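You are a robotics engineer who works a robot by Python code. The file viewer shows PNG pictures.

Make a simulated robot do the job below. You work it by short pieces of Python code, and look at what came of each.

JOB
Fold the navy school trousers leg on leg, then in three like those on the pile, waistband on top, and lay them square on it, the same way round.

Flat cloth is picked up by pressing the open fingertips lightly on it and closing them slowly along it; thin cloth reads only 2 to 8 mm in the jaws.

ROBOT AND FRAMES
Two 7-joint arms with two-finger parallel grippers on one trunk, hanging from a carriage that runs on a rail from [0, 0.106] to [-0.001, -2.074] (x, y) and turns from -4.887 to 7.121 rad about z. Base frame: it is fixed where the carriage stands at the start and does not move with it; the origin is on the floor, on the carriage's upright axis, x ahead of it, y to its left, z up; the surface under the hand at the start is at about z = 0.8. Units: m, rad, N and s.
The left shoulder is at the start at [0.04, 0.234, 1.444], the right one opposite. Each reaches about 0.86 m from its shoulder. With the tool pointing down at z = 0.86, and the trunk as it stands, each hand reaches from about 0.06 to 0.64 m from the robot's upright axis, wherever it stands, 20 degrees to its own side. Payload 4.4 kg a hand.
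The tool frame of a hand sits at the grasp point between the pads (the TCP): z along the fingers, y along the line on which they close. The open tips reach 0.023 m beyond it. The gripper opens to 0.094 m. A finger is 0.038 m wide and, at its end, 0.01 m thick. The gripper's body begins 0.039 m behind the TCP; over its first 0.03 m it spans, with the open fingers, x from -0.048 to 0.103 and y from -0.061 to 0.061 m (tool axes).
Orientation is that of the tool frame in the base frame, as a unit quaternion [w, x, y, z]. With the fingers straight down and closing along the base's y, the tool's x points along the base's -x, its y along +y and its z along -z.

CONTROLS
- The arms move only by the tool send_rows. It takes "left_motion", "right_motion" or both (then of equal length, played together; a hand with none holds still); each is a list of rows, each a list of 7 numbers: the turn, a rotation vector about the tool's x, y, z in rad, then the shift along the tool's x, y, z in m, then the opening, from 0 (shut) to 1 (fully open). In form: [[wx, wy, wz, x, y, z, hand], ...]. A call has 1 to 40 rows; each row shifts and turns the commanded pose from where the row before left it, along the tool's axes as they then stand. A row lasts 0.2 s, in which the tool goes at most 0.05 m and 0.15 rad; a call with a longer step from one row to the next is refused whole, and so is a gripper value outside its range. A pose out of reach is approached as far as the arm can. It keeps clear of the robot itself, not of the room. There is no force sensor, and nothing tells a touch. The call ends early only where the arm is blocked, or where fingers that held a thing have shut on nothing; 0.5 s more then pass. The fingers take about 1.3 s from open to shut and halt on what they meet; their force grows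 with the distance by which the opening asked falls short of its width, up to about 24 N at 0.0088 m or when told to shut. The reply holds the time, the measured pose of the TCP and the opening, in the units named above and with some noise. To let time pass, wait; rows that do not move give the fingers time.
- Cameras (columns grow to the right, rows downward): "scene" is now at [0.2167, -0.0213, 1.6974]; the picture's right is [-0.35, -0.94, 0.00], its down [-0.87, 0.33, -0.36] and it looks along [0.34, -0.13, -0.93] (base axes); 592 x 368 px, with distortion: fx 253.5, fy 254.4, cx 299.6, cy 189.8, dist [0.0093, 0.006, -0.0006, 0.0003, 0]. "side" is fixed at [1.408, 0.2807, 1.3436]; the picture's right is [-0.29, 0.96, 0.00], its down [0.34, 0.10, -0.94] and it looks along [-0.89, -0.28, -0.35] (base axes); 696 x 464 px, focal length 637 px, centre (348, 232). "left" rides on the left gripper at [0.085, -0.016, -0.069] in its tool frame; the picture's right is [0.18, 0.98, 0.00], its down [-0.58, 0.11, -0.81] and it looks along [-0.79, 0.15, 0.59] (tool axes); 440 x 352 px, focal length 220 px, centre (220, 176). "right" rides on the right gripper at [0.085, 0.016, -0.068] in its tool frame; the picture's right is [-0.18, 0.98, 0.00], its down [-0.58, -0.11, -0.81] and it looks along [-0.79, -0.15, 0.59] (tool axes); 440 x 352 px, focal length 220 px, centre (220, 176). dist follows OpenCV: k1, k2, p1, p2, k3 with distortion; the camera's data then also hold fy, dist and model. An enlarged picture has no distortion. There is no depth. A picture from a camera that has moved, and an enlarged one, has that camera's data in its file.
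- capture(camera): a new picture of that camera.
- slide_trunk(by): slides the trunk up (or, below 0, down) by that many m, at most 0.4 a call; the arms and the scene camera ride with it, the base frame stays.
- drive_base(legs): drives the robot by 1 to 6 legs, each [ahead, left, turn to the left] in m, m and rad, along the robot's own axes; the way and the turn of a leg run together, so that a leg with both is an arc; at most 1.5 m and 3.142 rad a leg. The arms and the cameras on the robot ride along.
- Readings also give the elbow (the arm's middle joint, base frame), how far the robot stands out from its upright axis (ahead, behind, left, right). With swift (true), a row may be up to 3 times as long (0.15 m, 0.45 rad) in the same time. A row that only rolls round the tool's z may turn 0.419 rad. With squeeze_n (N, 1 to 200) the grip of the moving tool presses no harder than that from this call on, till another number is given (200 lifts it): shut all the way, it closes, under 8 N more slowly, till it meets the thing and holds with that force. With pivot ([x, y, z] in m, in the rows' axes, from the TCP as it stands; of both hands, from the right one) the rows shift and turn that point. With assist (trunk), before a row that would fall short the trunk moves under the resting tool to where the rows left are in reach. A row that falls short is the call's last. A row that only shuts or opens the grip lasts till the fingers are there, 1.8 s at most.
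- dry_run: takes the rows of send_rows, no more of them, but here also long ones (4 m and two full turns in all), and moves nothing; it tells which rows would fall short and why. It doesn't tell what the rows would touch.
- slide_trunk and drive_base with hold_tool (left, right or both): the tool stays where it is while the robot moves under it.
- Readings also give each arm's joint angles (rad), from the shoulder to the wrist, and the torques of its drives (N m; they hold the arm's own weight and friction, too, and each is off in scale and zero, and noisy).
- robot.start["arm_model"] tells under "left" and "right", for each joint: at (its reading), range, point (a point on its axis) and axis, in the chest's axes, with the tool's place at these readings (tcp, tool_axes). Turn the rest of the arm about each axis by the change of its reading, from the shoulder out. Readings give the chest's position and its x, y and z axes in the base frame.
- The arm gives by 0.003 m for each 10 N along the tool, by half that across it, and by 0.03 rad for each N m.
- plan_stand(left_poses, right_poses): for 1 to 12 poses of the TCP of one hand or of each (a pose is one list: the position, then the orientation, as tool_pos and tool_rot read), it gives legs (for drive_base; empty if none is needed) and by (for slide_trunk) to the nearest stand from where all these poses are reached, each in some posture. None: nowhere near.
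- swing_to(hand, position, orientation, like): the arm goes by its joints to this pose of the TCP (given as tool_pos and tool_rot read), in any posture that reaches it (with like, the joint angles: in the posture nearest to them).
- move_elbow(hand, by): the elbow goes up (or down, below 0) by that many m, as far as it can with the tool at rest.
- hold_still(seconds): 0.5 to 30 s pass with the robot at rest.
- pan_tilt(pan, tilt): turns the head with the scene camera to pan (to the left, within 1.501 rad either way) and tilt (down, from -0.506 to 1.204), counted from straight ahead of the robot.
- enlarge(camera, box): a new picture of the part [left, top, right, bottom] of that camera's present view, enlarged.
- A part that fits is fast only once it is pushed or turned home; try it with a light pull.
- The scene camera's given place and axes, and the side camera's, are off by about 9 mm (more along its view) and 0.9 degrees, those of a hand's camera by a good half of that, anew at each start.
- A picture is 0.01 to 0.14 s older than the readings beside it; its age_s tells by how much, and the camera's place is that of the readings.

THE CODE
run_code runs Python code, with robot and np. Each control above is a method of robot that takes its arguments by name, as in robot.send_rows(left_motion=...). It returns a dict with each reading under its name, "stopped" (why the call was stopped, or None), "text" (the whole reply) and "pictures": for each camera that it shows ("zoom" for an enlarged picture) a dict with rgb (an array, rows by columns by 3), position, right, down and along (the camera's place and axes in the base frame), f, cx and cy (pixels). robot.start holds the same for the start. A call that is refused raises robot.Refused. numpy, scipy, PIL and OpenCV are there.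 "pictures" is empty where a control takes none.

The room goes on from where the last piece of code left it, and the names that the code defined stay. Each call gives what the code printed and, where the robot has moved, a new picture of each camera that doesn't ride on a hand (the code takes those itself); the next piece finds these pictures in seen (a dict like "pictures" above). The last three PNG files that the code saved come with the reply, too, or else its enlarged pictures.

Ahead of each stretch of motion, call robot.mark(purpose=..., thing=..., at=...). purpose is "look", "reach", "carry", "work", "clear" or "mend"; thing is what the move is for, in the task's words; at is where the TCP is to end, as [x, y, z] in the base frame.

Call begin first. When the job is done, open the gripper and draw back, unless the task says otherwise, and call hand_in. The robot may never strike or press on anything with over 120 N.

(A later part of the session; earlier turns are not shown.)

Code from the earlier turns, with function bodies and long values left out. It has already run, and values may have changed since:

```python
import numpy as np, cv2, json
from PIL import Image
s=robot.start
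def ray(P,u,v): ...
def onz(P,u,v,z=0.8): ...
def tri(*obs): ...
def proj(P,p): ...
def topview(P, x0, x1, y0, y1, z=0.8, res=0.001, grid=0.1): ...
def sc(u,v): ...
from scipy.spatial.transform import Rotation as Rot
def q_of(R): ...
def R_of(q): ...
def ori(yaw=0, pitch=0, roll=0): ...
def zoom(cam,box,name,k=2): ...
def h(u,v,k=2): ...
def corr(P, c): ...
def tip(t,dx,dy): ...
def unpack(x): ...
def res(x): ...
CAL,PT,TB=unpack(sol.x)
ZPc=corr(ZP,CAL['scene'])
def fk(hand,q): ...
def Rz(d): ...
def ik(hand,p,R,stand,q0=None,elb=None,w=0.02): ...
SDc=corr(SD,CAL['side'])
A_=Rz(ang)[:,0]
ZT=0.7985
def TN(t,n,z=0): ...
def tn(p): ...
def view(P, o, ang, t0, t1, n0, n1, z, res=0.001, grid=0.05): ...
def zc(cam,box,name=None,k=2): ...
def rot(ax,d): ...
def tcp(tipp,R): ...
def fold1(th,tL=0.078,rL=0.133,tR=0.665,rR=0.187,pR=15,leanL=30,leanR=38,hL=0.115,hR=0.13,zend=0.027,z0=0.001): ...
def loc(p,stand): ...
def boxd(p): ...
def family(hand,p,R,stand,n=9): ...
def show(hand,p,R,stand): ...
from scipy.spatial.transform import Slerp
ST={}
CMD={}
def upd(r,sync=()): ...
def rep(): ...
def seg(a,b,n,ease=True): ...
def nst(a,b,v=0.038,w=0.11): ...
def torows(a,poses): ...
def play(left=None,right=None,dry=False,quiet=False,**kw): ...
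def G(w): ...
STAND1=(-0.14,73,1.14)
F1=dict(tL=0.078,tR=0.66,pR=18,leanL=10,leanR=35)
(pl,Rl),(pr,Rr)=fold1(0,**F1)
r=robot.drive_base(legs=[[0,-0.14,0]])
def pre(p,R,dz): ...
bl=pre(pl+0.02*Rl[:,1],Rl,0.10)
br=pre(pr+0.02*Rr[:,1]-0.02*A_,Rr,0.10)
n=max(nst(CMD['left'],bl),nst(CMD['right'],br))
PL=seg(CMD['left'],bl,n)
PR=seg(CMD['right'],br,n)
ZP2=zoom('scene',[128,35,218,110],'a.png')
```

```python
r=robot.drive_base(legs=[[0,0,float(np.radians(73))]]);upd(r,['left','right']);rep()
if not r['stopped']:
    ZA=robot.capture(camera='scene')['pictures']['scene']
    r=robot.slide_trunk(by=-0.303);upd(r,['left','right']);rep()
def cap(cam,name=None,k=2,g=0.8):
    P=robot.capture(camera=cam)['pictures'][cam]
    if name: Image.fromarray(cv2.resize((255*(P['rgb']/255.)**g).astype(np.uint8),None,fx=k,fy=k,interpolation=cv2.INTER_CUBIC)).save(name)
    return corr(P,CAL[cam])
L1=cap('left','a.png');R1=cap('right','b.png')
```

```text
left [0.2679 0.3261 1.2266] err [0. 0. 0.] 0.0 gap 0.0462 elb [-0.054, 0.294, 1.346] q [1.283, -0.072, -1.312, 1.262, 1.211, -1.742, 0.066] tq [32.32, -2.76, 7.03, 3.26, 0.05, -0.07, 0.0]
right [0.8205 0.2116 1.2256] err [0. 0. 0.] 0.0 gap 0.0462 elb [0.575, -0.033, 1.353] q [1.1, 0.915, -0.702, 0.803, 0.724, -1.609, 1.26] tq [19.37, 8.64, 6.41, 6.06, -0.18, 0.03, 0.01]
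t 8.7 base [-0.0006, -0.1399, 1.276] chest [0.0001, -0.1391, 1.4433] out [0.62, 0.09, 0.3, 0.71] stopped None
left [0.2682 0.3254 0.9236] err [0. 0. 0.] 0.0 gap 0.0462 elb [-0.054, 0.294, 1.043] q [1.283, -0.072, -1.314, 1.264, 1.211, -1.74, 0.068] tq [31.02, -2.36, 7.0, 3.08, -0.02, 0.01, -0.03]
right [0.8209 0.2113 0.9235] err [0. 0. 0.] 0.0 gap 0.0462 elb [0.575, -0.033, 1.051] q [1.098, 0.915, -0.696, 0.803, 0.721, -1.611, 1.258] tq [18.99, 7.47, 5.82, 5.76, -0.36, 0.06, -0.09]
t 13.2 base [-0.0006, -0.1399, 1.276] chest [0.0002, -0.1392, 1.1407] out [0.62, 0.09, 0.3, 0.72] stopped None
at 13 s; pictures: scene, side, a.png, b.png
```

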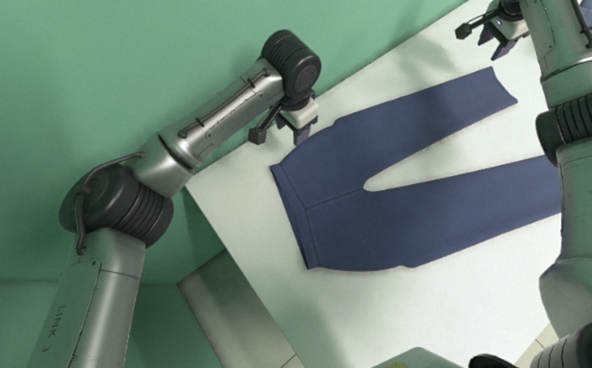

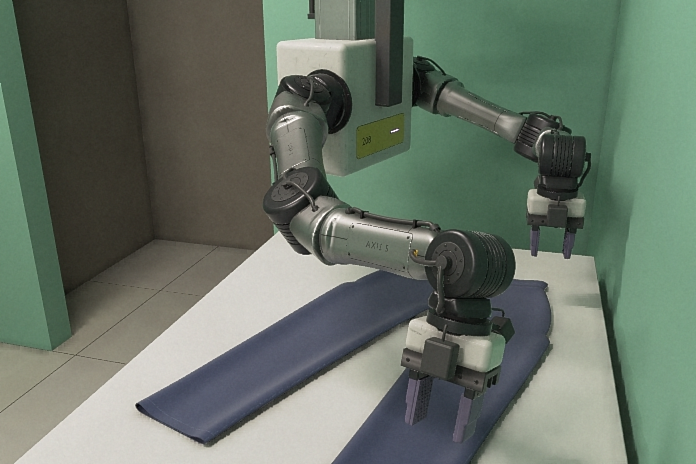

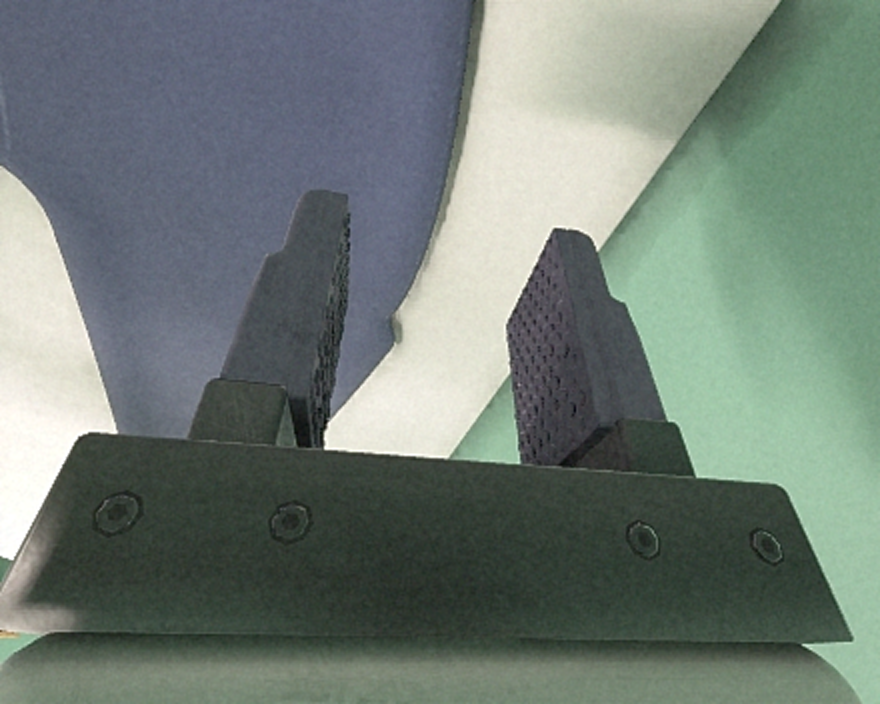

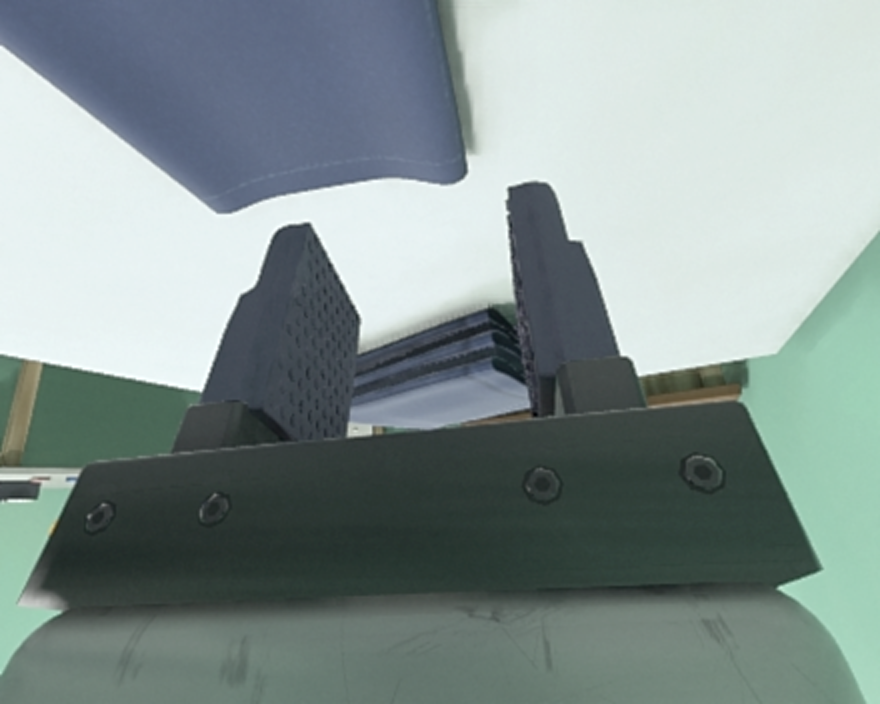

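```python
for uv in [(470,20),(455,130),(432,240),(390,318)]: print('L edge',tn(onz(L1,*h(*uv),ZT+0.006)))
print('crotch',tn(onz(L1,*h(2,165),ZT+0.005)))
for uv in [(436,2),(452,90),(467,172),(218,212),(2,45)]: print('R edge',tn(onz(R1,*h(*uv),ZT+0.008)))
ZR1=zc('right',[170,140,280,228],'a.png',k=3)
```

```text
L edge [0.0415 0.144  0.006 ]
L edge [0.0756 0.1608 0.006 ]
L edge [0.1292 0.1827 0.006 ]
L edge [0.1958 0.1928 0.006 ]
crotch [0.1976 0.0002 0.005 ]
R edge [0.6366 0.2151 0.008 ]
R edge [0.6705 0.2157 0.008 ]
R edge [0.7191 0.2167 0.008 ]
R edge [0.7183 0.08   0.008 ]
R edge [0.6202 0.0681 0.008 ]
at 13 s; pictures: a.png
```

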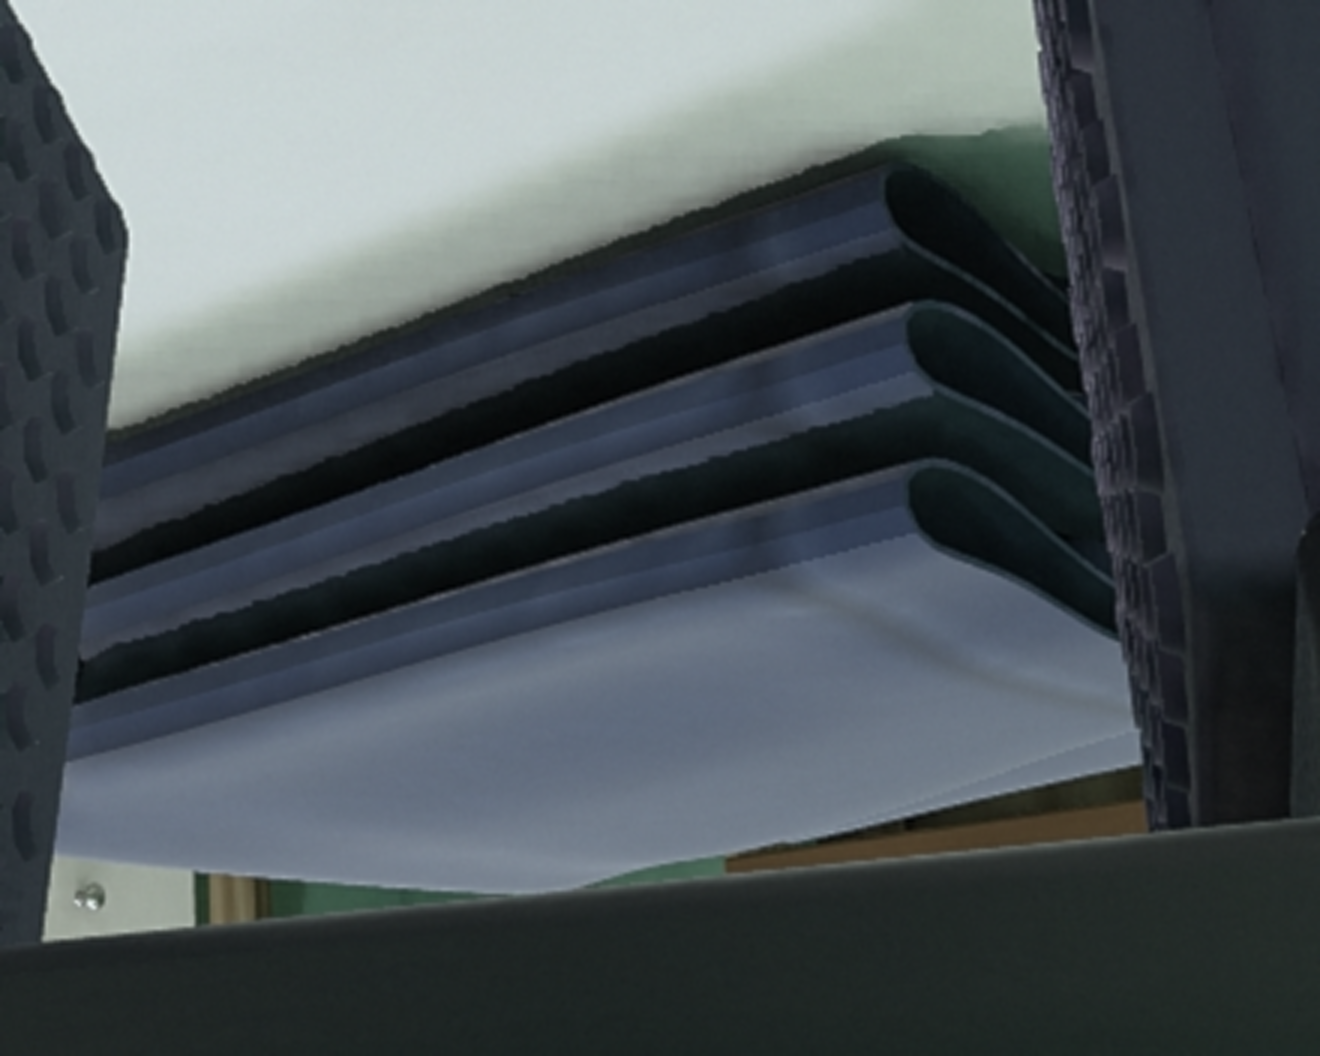

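```python
ZP2c=corr(ZP2,CAL['scene'])
for n,a,b,c in [('top',(908,495),(415,612),(393,635)),('mid',(906,330),(432,658),(418,680)),('bot',(885,190),(453,693),(448,716))]:
    print(n,tri((ZR1,*h(*a,3)),(ZPc,*h(*b)),(ZP2c,*h(*c))))
for n,b,c in [('crotch',(838,388),(836,403)),('nearR',(920,297),(924,312)),('farR',(715,52),(730,58)),('waistfar',(268,385),(253,403)),('farL',(218,293),(213,303)),('hem',(556,116),(567,123))]:
    print(n,tri((ZPc,*h(*b)),(ZP2c,*h(*c))))
# grips: the inner pad stays at the pinch line while the outer one sweeps the seam in
F1=dict(tL=0.078,rL=0.130,tR=0.66,rR=0.185,pR=18,leanL=10,leanR=35,z0=0.002)
(pl,Rl),(pr,Rr)=fold1(0,**F1)
W=0.046
def gp(p,R,w,dz=0): return [p+R[:,1]*w/2+np.array([0,0,dz]),R,G(w)]
# with the pitched right hand the tip's back corner is lowest
dzR=0.019*np.sin(np.radians(18))
aL=gp(pl,Rl,W,0.012);aR=gp(pr,Rr,W,0.012+dzR)
PL=seg(CMD['left'],aL,5);PR=seg(CMD['right'],aR,5)
play(PL,PR,dry=True)
print(aL[0],aR[0],tn(aL[0]),tn(aR[0]))
```

```text
top (array([1.0816, 0.1382, 0.8539]), [0.0018014367354667702, 0.0009772554288101944, 0.0008267952258803873])
mid (array([1.0802, 0.141 , 0.8296]), [0.0017751227785804326, 0.0008341163413394469, 0.0009423399901860509])
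bot (array([1.0802, 0.1403, 0.8074]), [0.0015542206242879202, 0.00022139452308261734, 0.001403489372808568])
crotch (array([ 1.1355, -0.0565,  0.8553]), [0.00032807295762159286, 0.0003280729576210789])
nearR (array([ 1.1677, -0.1031,  0.8594]), [0.00011373437104150264, 0.00011373437104166304])
farR (array([ 1.3408, -0.0571,  0.8601]), [0.00017562012834018963, 0.00017562012834044908])
waistfar (array([1.2065, 0.1672, 0.8669]), [0.0001667496595578171, 0.000166749659558207])
farL (array([1.2864, 0.1811, 0.8508]), [0.0004935445151702484, 0.000493544515170599])
hem (array([1.3354, 0.0193, 0.8535]), [0.00018622221956993818, 0.0001862222195695508])
DRY: every row is in reach
[0.2688 0.3248 0.8355] [0.8422 0.2049 0.8402] [0.0694 0.1493 0.037 ] [0.6525 0.2059 0.0417]
at 13 s; pictures: scene, side
```

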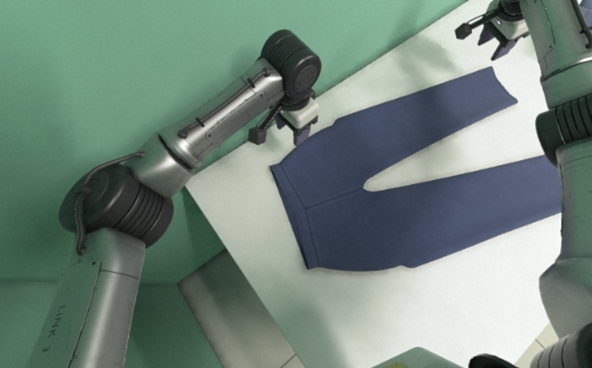

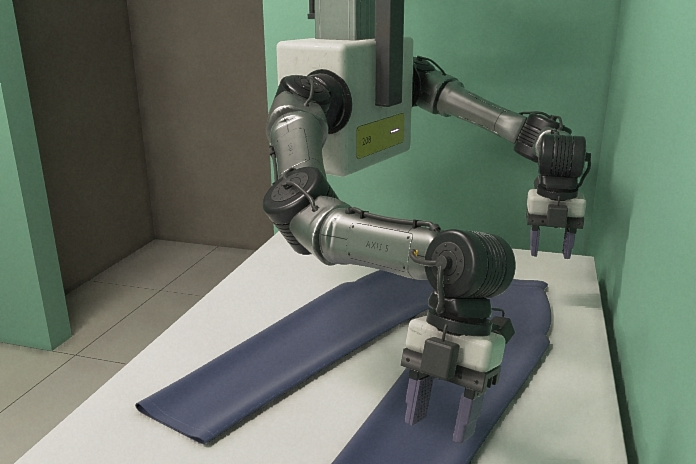

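```python
best=None
for pR in [18,15,12,9,6]:
    F1['pR']=pR;(pl,Rl),(pr,Rr)=fold1(0,**F1);dzR=0.019*np.sin(np.radians(pR))
    aR=gp(pr,Rr,W,dzR-0.004)
    r=play(None,seg(CMD['right'],aR,5),dry=True)
    w=aR[0]-0.162*Rr[:,2];print(pR,np.linalg.norm(loc(w,STAND1)-[0.04,-0.2344,0]))
```

```text
DRY: every row is in reach
18 0.6995737398380831
DRY: every row is in reach
15 0.7048592753412692
DRY: right hand would fall short: row 5 (row 5: the arm is stretched; short by 0.013 m and 0.017 rad; the last pose is in reach with the trunk moved by -0.05 m; with assist the robot looks for a place from which the rows are in reach)
12 0.710425818090975
DRY: right hand would fall short: row 4, 5 (row 4: the arm is stretched; short by 0.008 m and 0.017 rad; the last pose is in reach with the trunk moved by -0.1 m; with assist the robot looks for a place from which the rows are in reach)
9 0.71625367173923
DRY: right hand would fall short: row 4, 5 (row 4: the arm is stretched; short by 0.017 m and 0.035 rad; the last pose is in reach with the trunk moved by -0.15 m; with assist the robot looks for a place from which the rows are in reach)
6 0.722322728341694
at 13 s; pictures: scene, side
```

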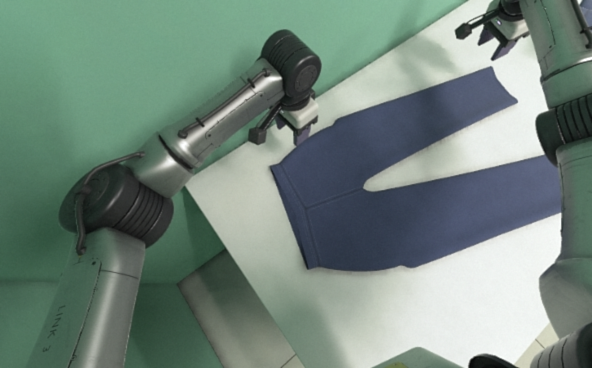

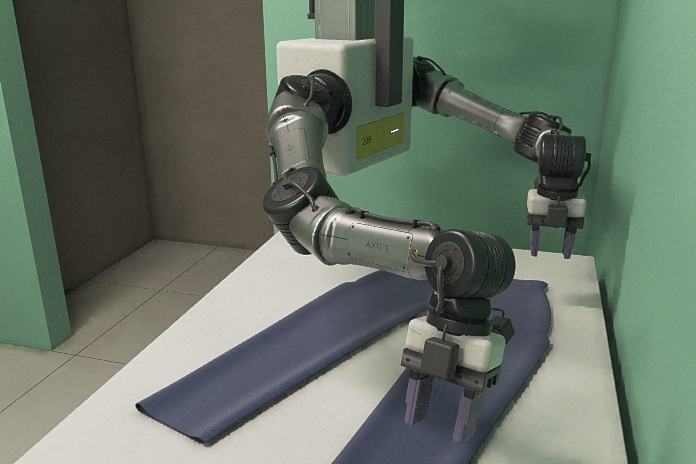

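```python
F1.update(pR=18,tR=0.652,z0=0.0015);(pl,Rl),(pr,Rr)=fold1(0,**F1);dzR=0.019*np.sin(np.radians(18))
aL=gp(pl,Rl,W,0.014);aR=gp(pr,Rr,W,0.014+dzR);bL=gp(pl,Rl,W,0);bR=gp(pr,Rr,W,dzR)
robot.mark(purpose='reach',thing='left leg of the navy trousers, hip and hem',at=[float(x) for x in bL[0]])
PL=seg(CMD['left'],aL,4)+seg(aL,bL,3);PR=seg(CMD['right'],aR,4)+seg(aR,bR,3)
play(PL,PR)
L1=cap('left','a.png');R1=cap('right','b.png');zoom('side',[490,240,610,320],'c.png')
```

```text
left [0.2697 0.3257 0.8259] err [0.0009 0.0009 0.0029] 0.2 gap 0.0462 elb [-0.054, 0.275, 0.995] q [1.15, -0.084, -1.389, 1.168, 1.101, -1.592, 0.016] tq [26.6, -2.96, 5.26, 2.93, -0.04, 0.29, 0.01]
right [0.8348 0.2076 0.8296] err [0.0002 0.0003 0.0019] 0.4 gap 0.0462 elb [0.554, -0.004, 1.027] q [1.054, 0.803, -0.691, 0.513, 0.684, -1.367, 1.178] tq [17.79, 6.14, 3.38, 5.14, 0.05, 0.13, 0.03]
t 15.1 base [-0.0006, -0.1399, 1.276] chest [0.0007, -0.1389, 1.1409] out [0.62, 0.09, 0.3, 0.73] stopped None
at 15 s; pictures: scene, side, a.png, b.png, c.png
```

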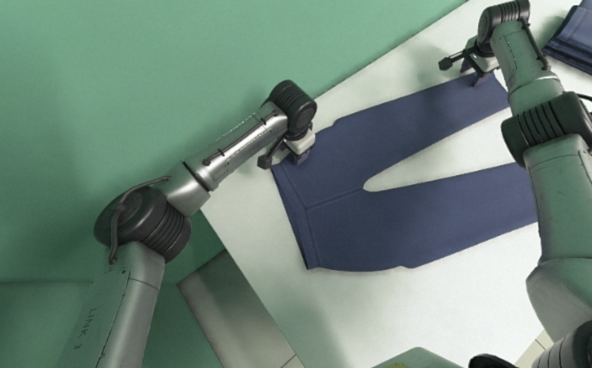

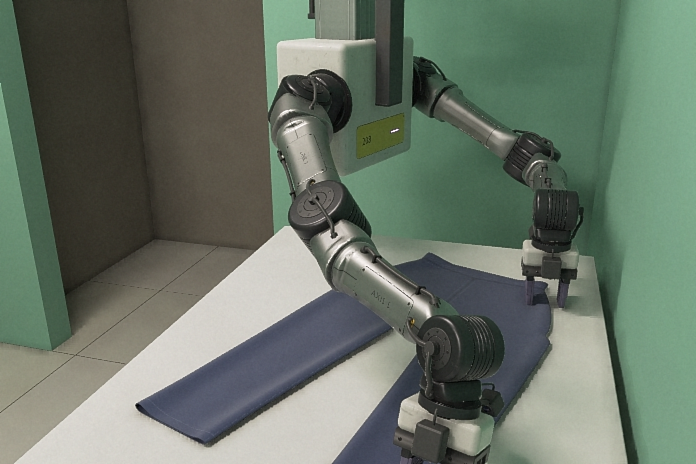

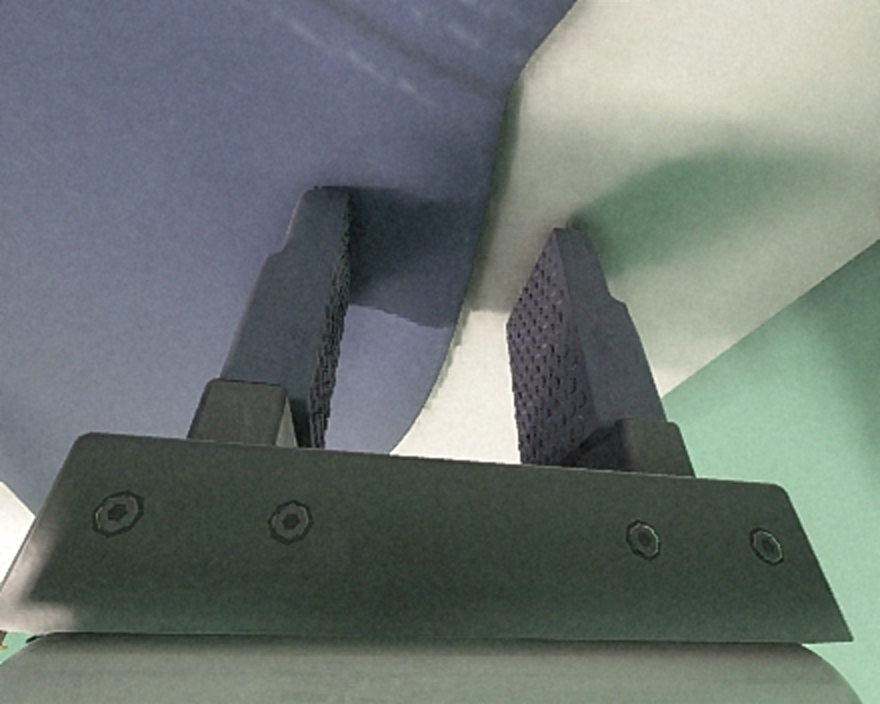

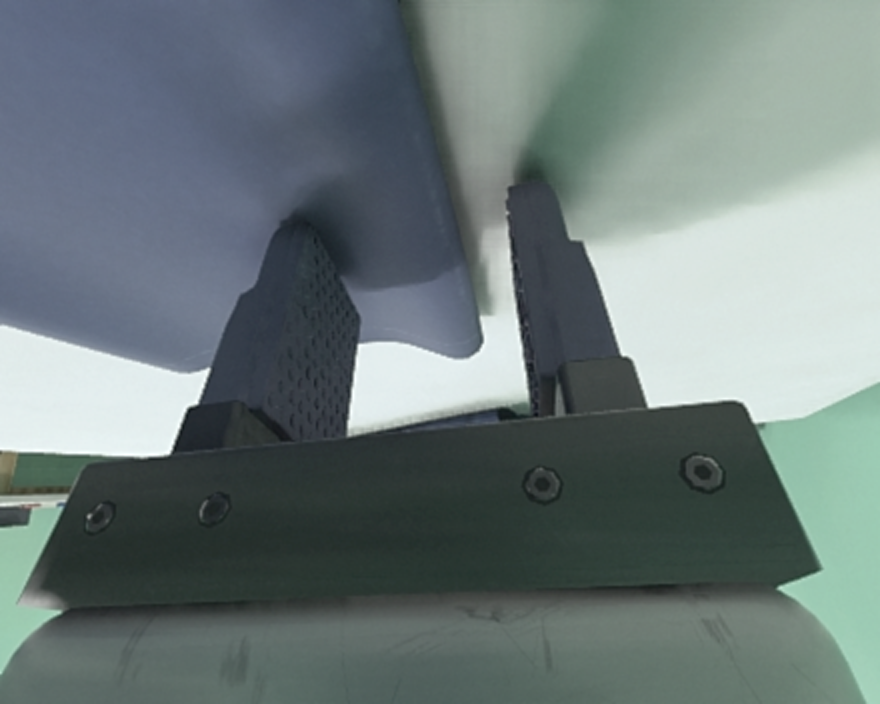

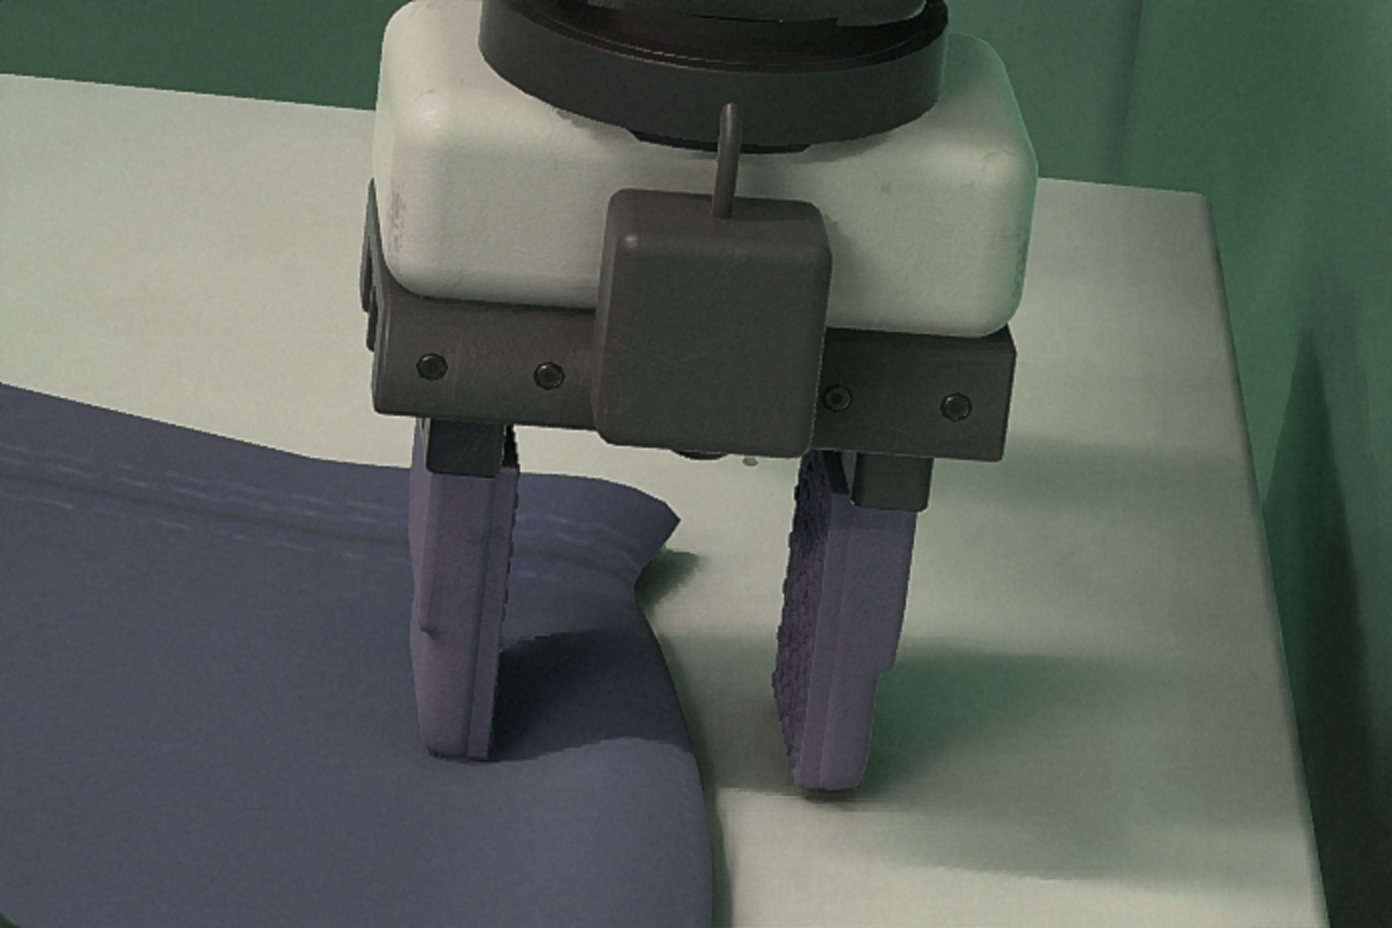

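```python
eL=gp(pl,Rl,0.006,0.001);eR=gp(pr,Rr,0.006,dzR+0.0003)
PL=seg(CMD['left'],eL,8,False);PR=seg(CMD['right'],eR,8,False)
PL+=[[eL[0],eL[1],0]]*2;PR+=[[eR[0],eR[1],0]]*2
play(PL,PR)
L1=cap('left','a.png');R1=cap('right','b.png');zoom('side',[490,240,610,320],'c.png')
```

```text
left [0.2716 0.306  0.8262] err [0.0012 0.0011 0.0022] 0.3 gap 0.0034 elb [-0.055, 0.273, 0.989] q [1.134, -0.082, -1.396, 1.23, 1.089, -1.607, 0.072] tq [27.46, -2.74, 5.75, 3.44, 0.08, -0.07, 0.0]
right [0.8297 0.1896 0.8297] err [0.0008 0.0015 0.0017] 0.2 gap 0.0086 elb [0.566, -0.042, 1.013] q [0.942, 0.888, -0.653, 0.712, 0.73, -1.422, 1.246] tq [15.64, 9.76, 5.26, 4.17, -0.15, -0.19, -0.05]
t 22.4 base [-0.0006, -0.1399, 1.276] chest [0.0009, -0.1385, 1.1407] out [0.6, 0.09, 0.3, 0.73] stopped None
at 22 s; pictures: scene, side, a.png, b.png, c.png
```

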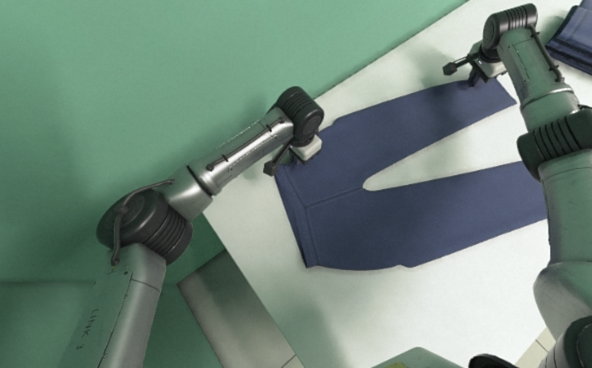

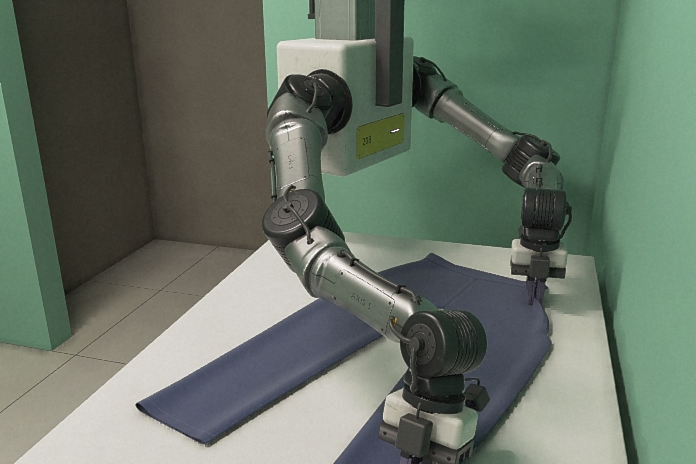

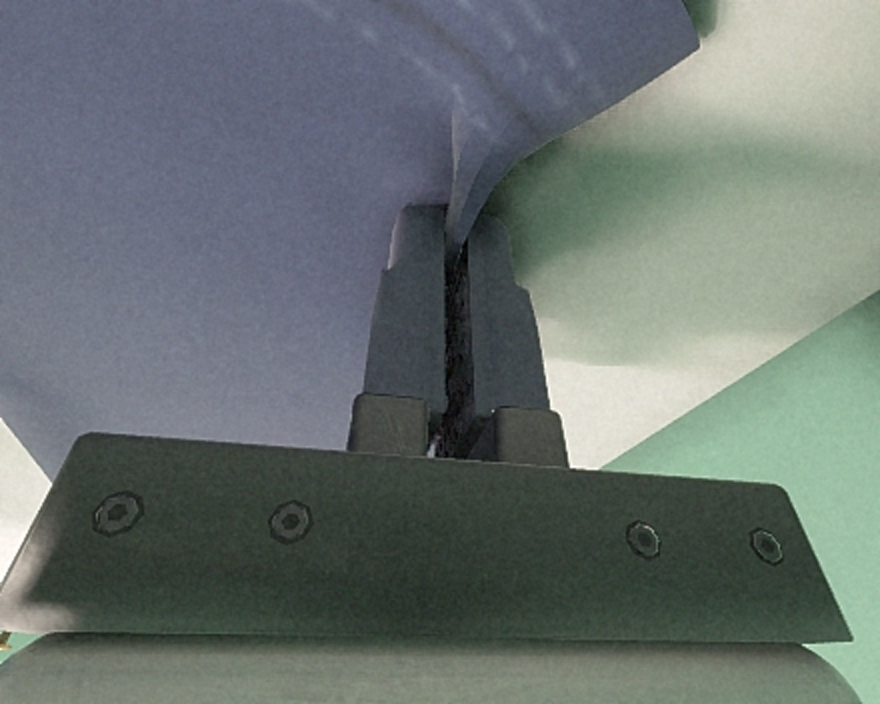

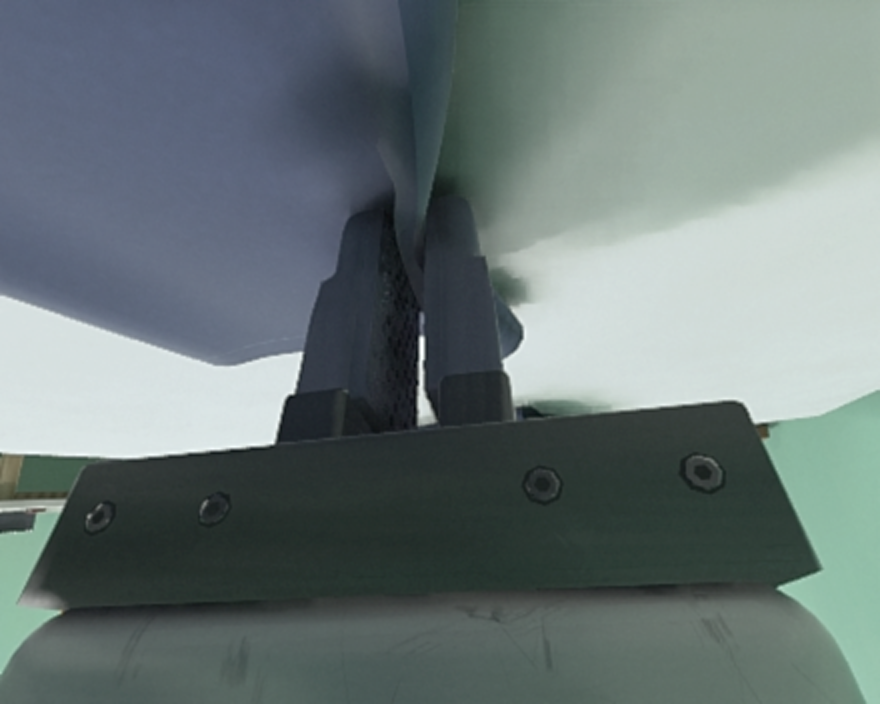

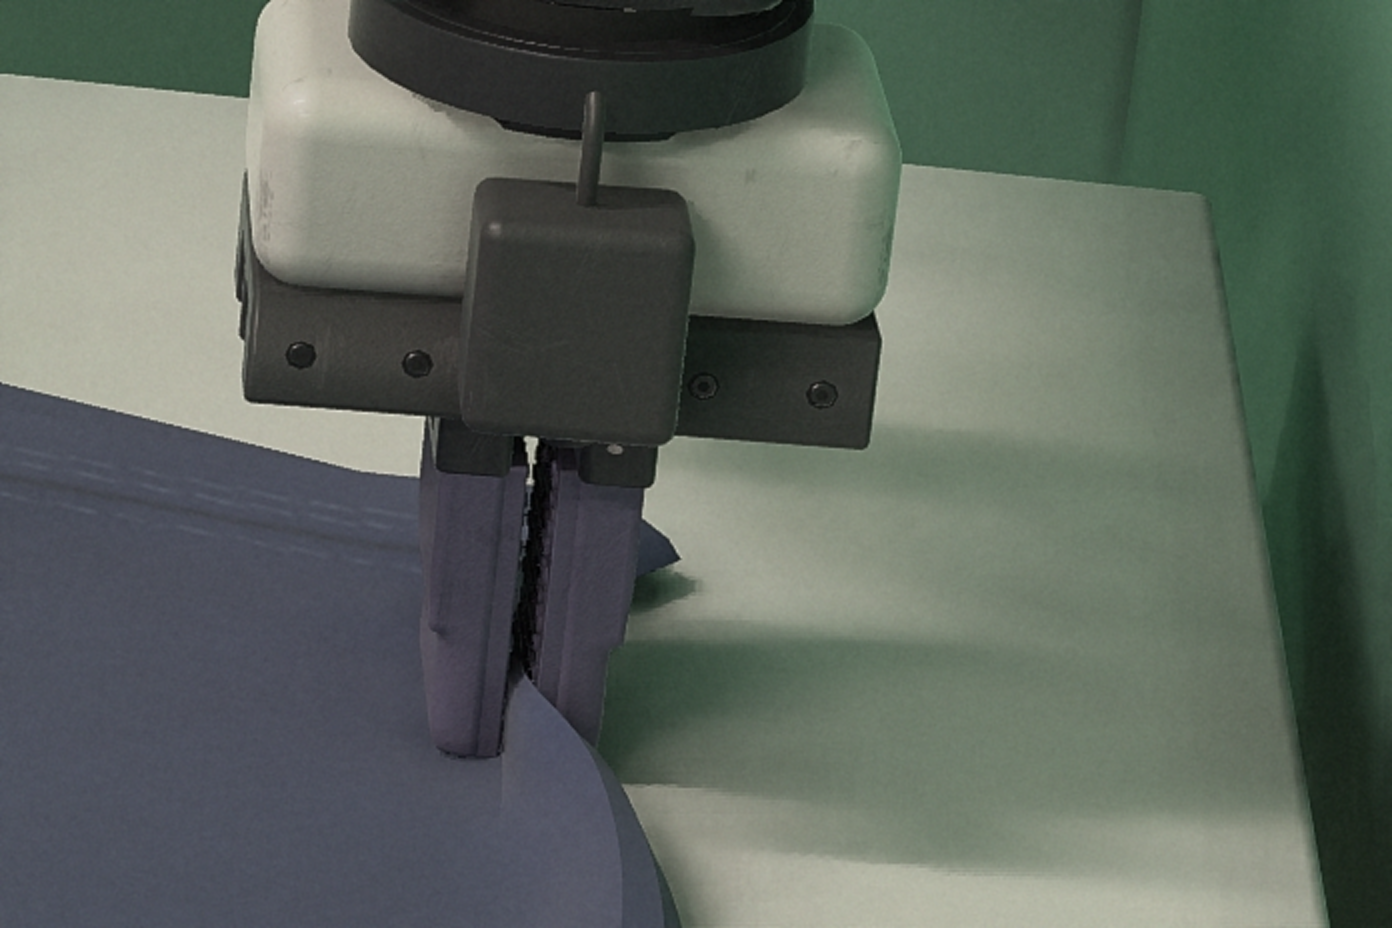

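```python
ZT=0.800
F1.update(z0=0.003,zend=0.026,rL=0.131,rR=0.187,hL=0.115,hR=0.132)
def arc(ths):
    PL=[];PR=[]
    for th in ths:
        (pl,Rl),(pr,Rr)=fold1(th,**F1)
        PL.append([pl,Rl,0]);PR.append([pr+np.array([0,0,dzR*max(0,1-th/60)]),Rr,0])
    return PL,PR
ths=[4,10,18,27,36,46,56,66,76,86,95,103]
PL,PR=arc(ths+[112,122,132,142,152,162,171,178,180])
r=play(PL,PR,dry=True)
if r.get('every row is in reach') or 'every row' in r['text']:
    robot.mark(purpose='work',thing='fold the navy trousers leg on leg',at=[float(x) for x in PL[-1][0]])
    PL,PR=arc(ths);play(PL,PR)
    cap('left','a.png');cap('right','b.png')
```

```text
DRY: every row is in reach
left [0.214  0.1511 0.9368] err [-0.0003  0.0008 -0.    ] 0.4 gap 0.0034 elb [-0.124, 0.298, 0.984] q [1.122, 0.113, -1.342, 2.072, 1.056, -1.569, 0.175] tq [24.39, -2.08, 7.61, 3.3, -0.01, 0.27, -0.1]
right [ 0.7571 -0.0384  0.9515] err [-0.001   0.0005 -0.001 ] 0.3 gap 0.0086 elb [0.556, -0.313, 1.274] q [0.438, 2.026, -1.028, 1.869, 1.382, -0.62, 1.85] tq [4.09, 18.37, 9.09, -1.75, -0.1, 0.04, -0.11]
t 25.4 base [-0.0006, -0.1398, 1.276] chest [0.0003, -0.1387, 1.1397] out [0.46, 0.09, 0.32, 0.73] stopped None
at 26 s; pictures: scene, side, a.png, b.png
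```

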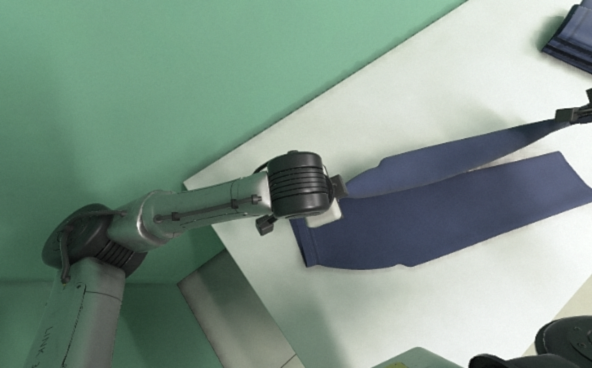

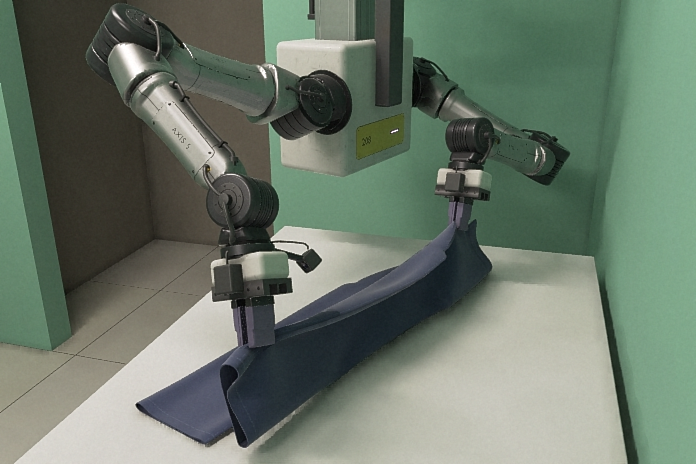

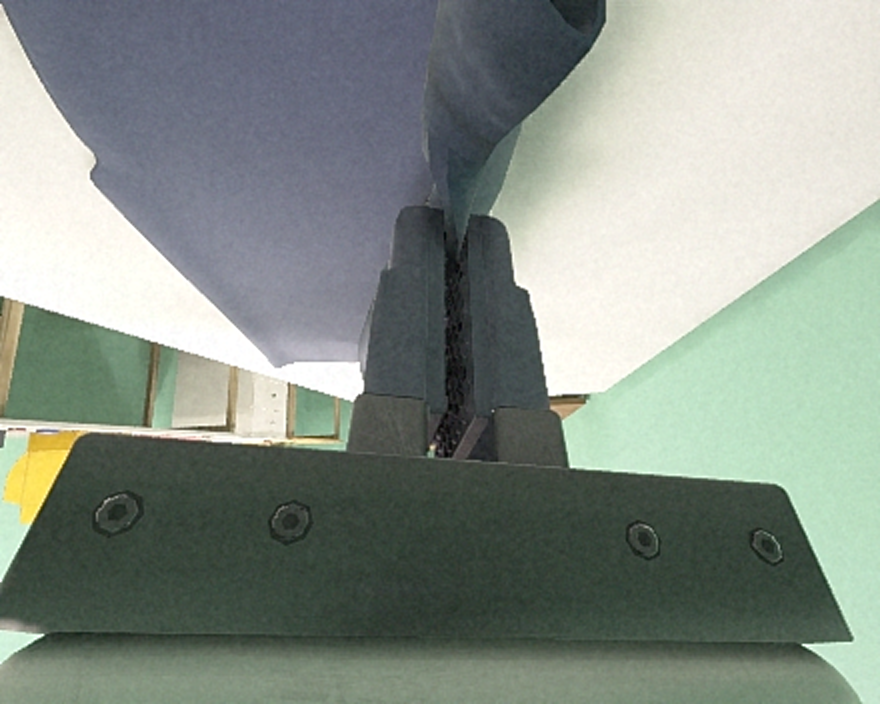

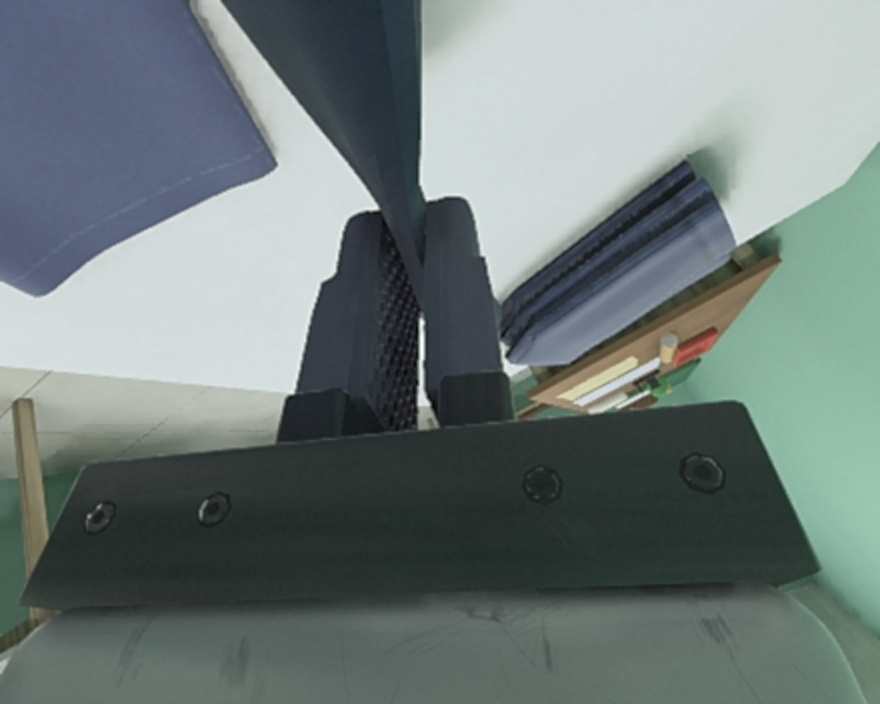

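```python
Za=zc('side',[190,200,520,460],'a.png');Zb=zc('scene',[280,90,592,290],'b.png')
print(tn(onz(SDc,243,447,0.81)))
```

```text
[ 0.6971 -0.0354  0.01  ]
at 27 s; pictures: a.png, b.png
```

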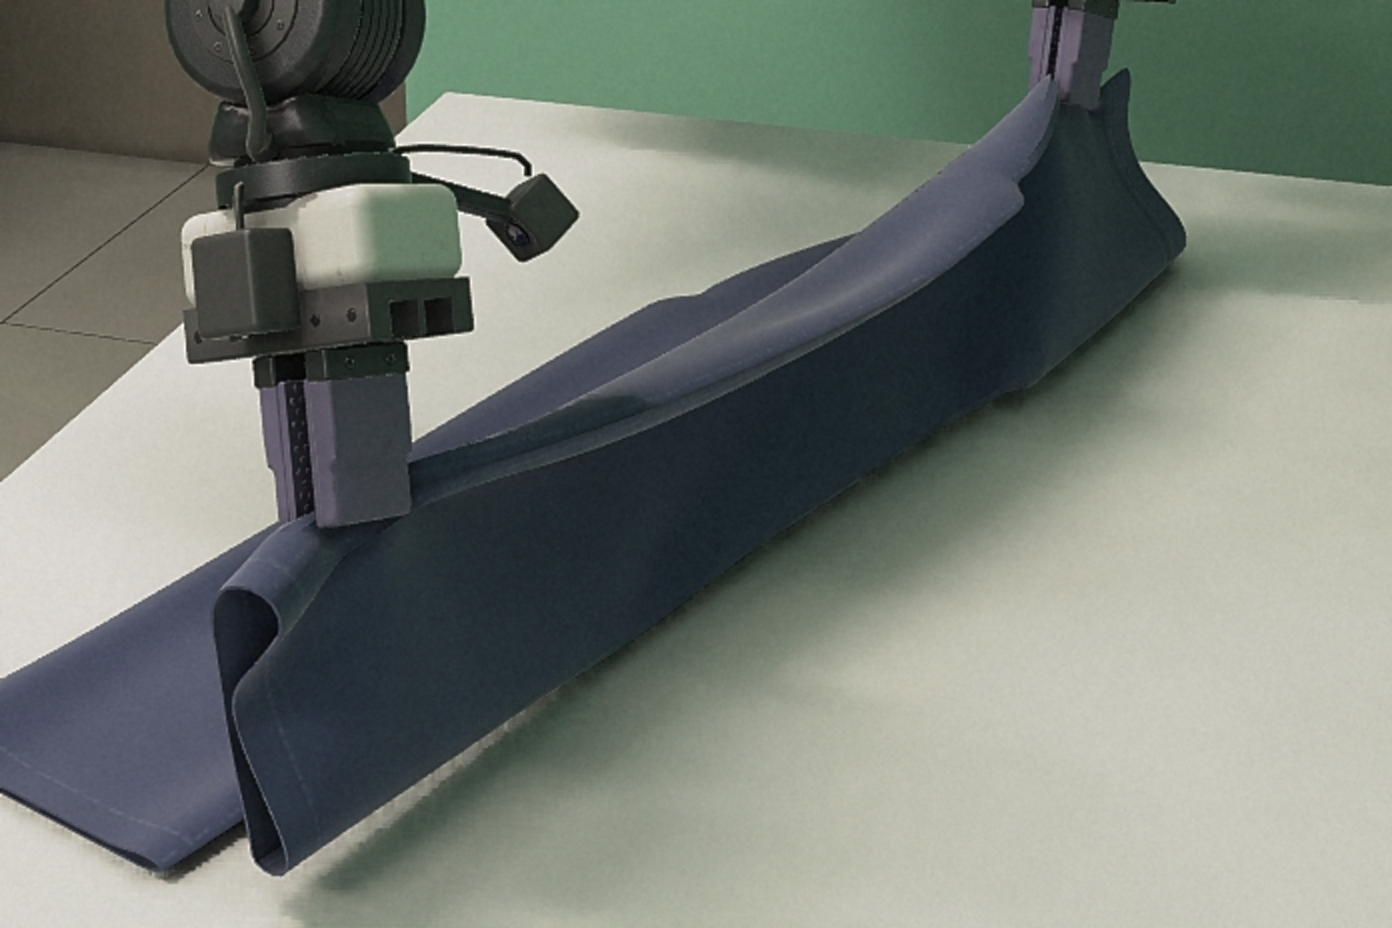

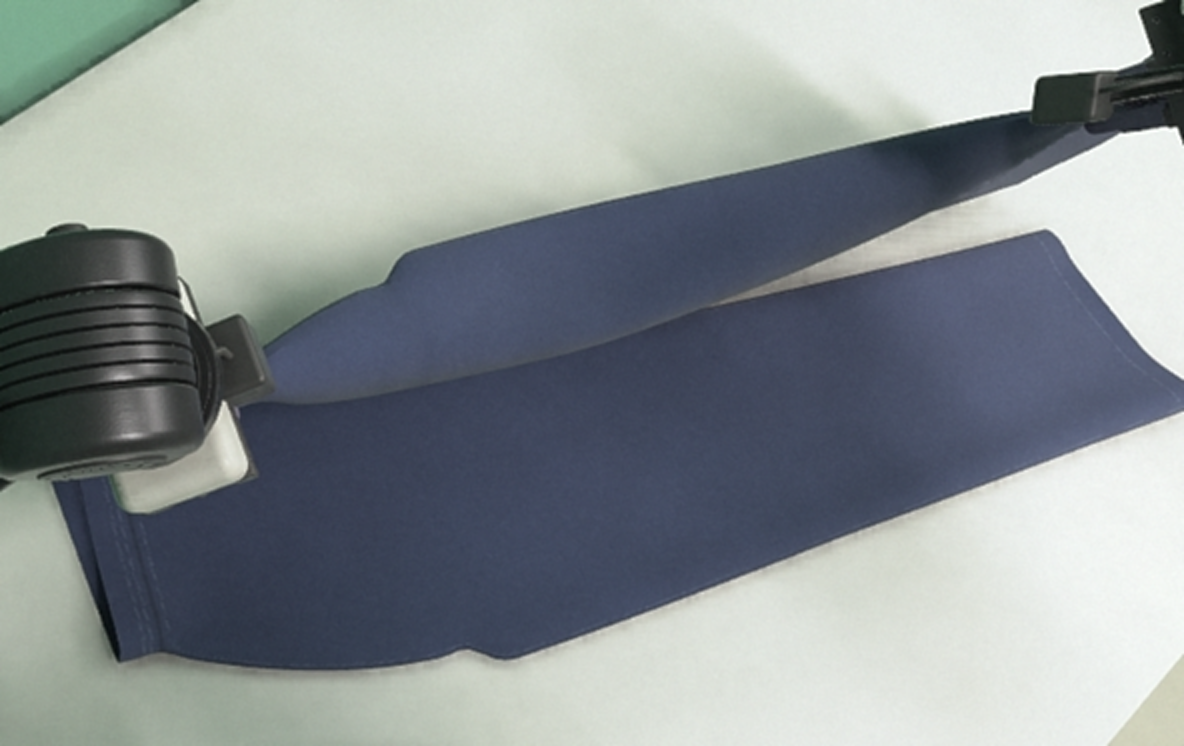

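```python
ths2=[110,120,131,142,153,164,174,180]
def arc2(lean):
    PL=[];PR=[]
    for th in ths2:
        F=dict(F1);F['leanL']=10+(lean-10)*(th-103)/77
        (pl,Rl),(pr,Rr)=fold1(th,**F);PL.append([pl,Rl,0]);PR.append([pr,Rr,0])
    return PL,PR
for lean in [22,16,10]:
    PL,PR=arc2(lean);r=play(PL,PR,dry=True)
    if 'every row' in r['text']: break
print(lean)
play(PL,PR)
Za=zc('side',[110,200,480,460],'a.png');cap('left','b.png');cap('right','c.png')
```

```text
DRY: every row is in reach
22
left [0.1878 0.0467 0.8471] err [ 0.0005  0.0006 -0.0002] 0.2 gap 0.0032 elb [-0.047, 0.261, 0.973] q [1.119, -0.113, -1.787, 2.154, 0.733, -1.798, 0.262] tq [18.93, -3.15, 7.26, 4.29, -0.22, -0.05, -0.05]
right [ 0.7127 -0.181   0.8428] err [-0.0007  0.0008 -0.001 ] 0.5 gap 0.0084 elb [0.493, -0.438, 1.194] q [1.213, 2.176, -2.011, 1.957, 0.618, -0.239, 2.213] tq [-4.29, 6.7, 7.92, 0.86, 0.01, 0.26, -0.06]
t 28.6 base [-0.0006, -0.1399, 1.276] chest [0.0002, -0.1391, 1.1397] out [0.45, 0.22, 0.3, 0.72] stopped None
at 29 s; pictures: scene, side, a.png, b.png, c.png
```

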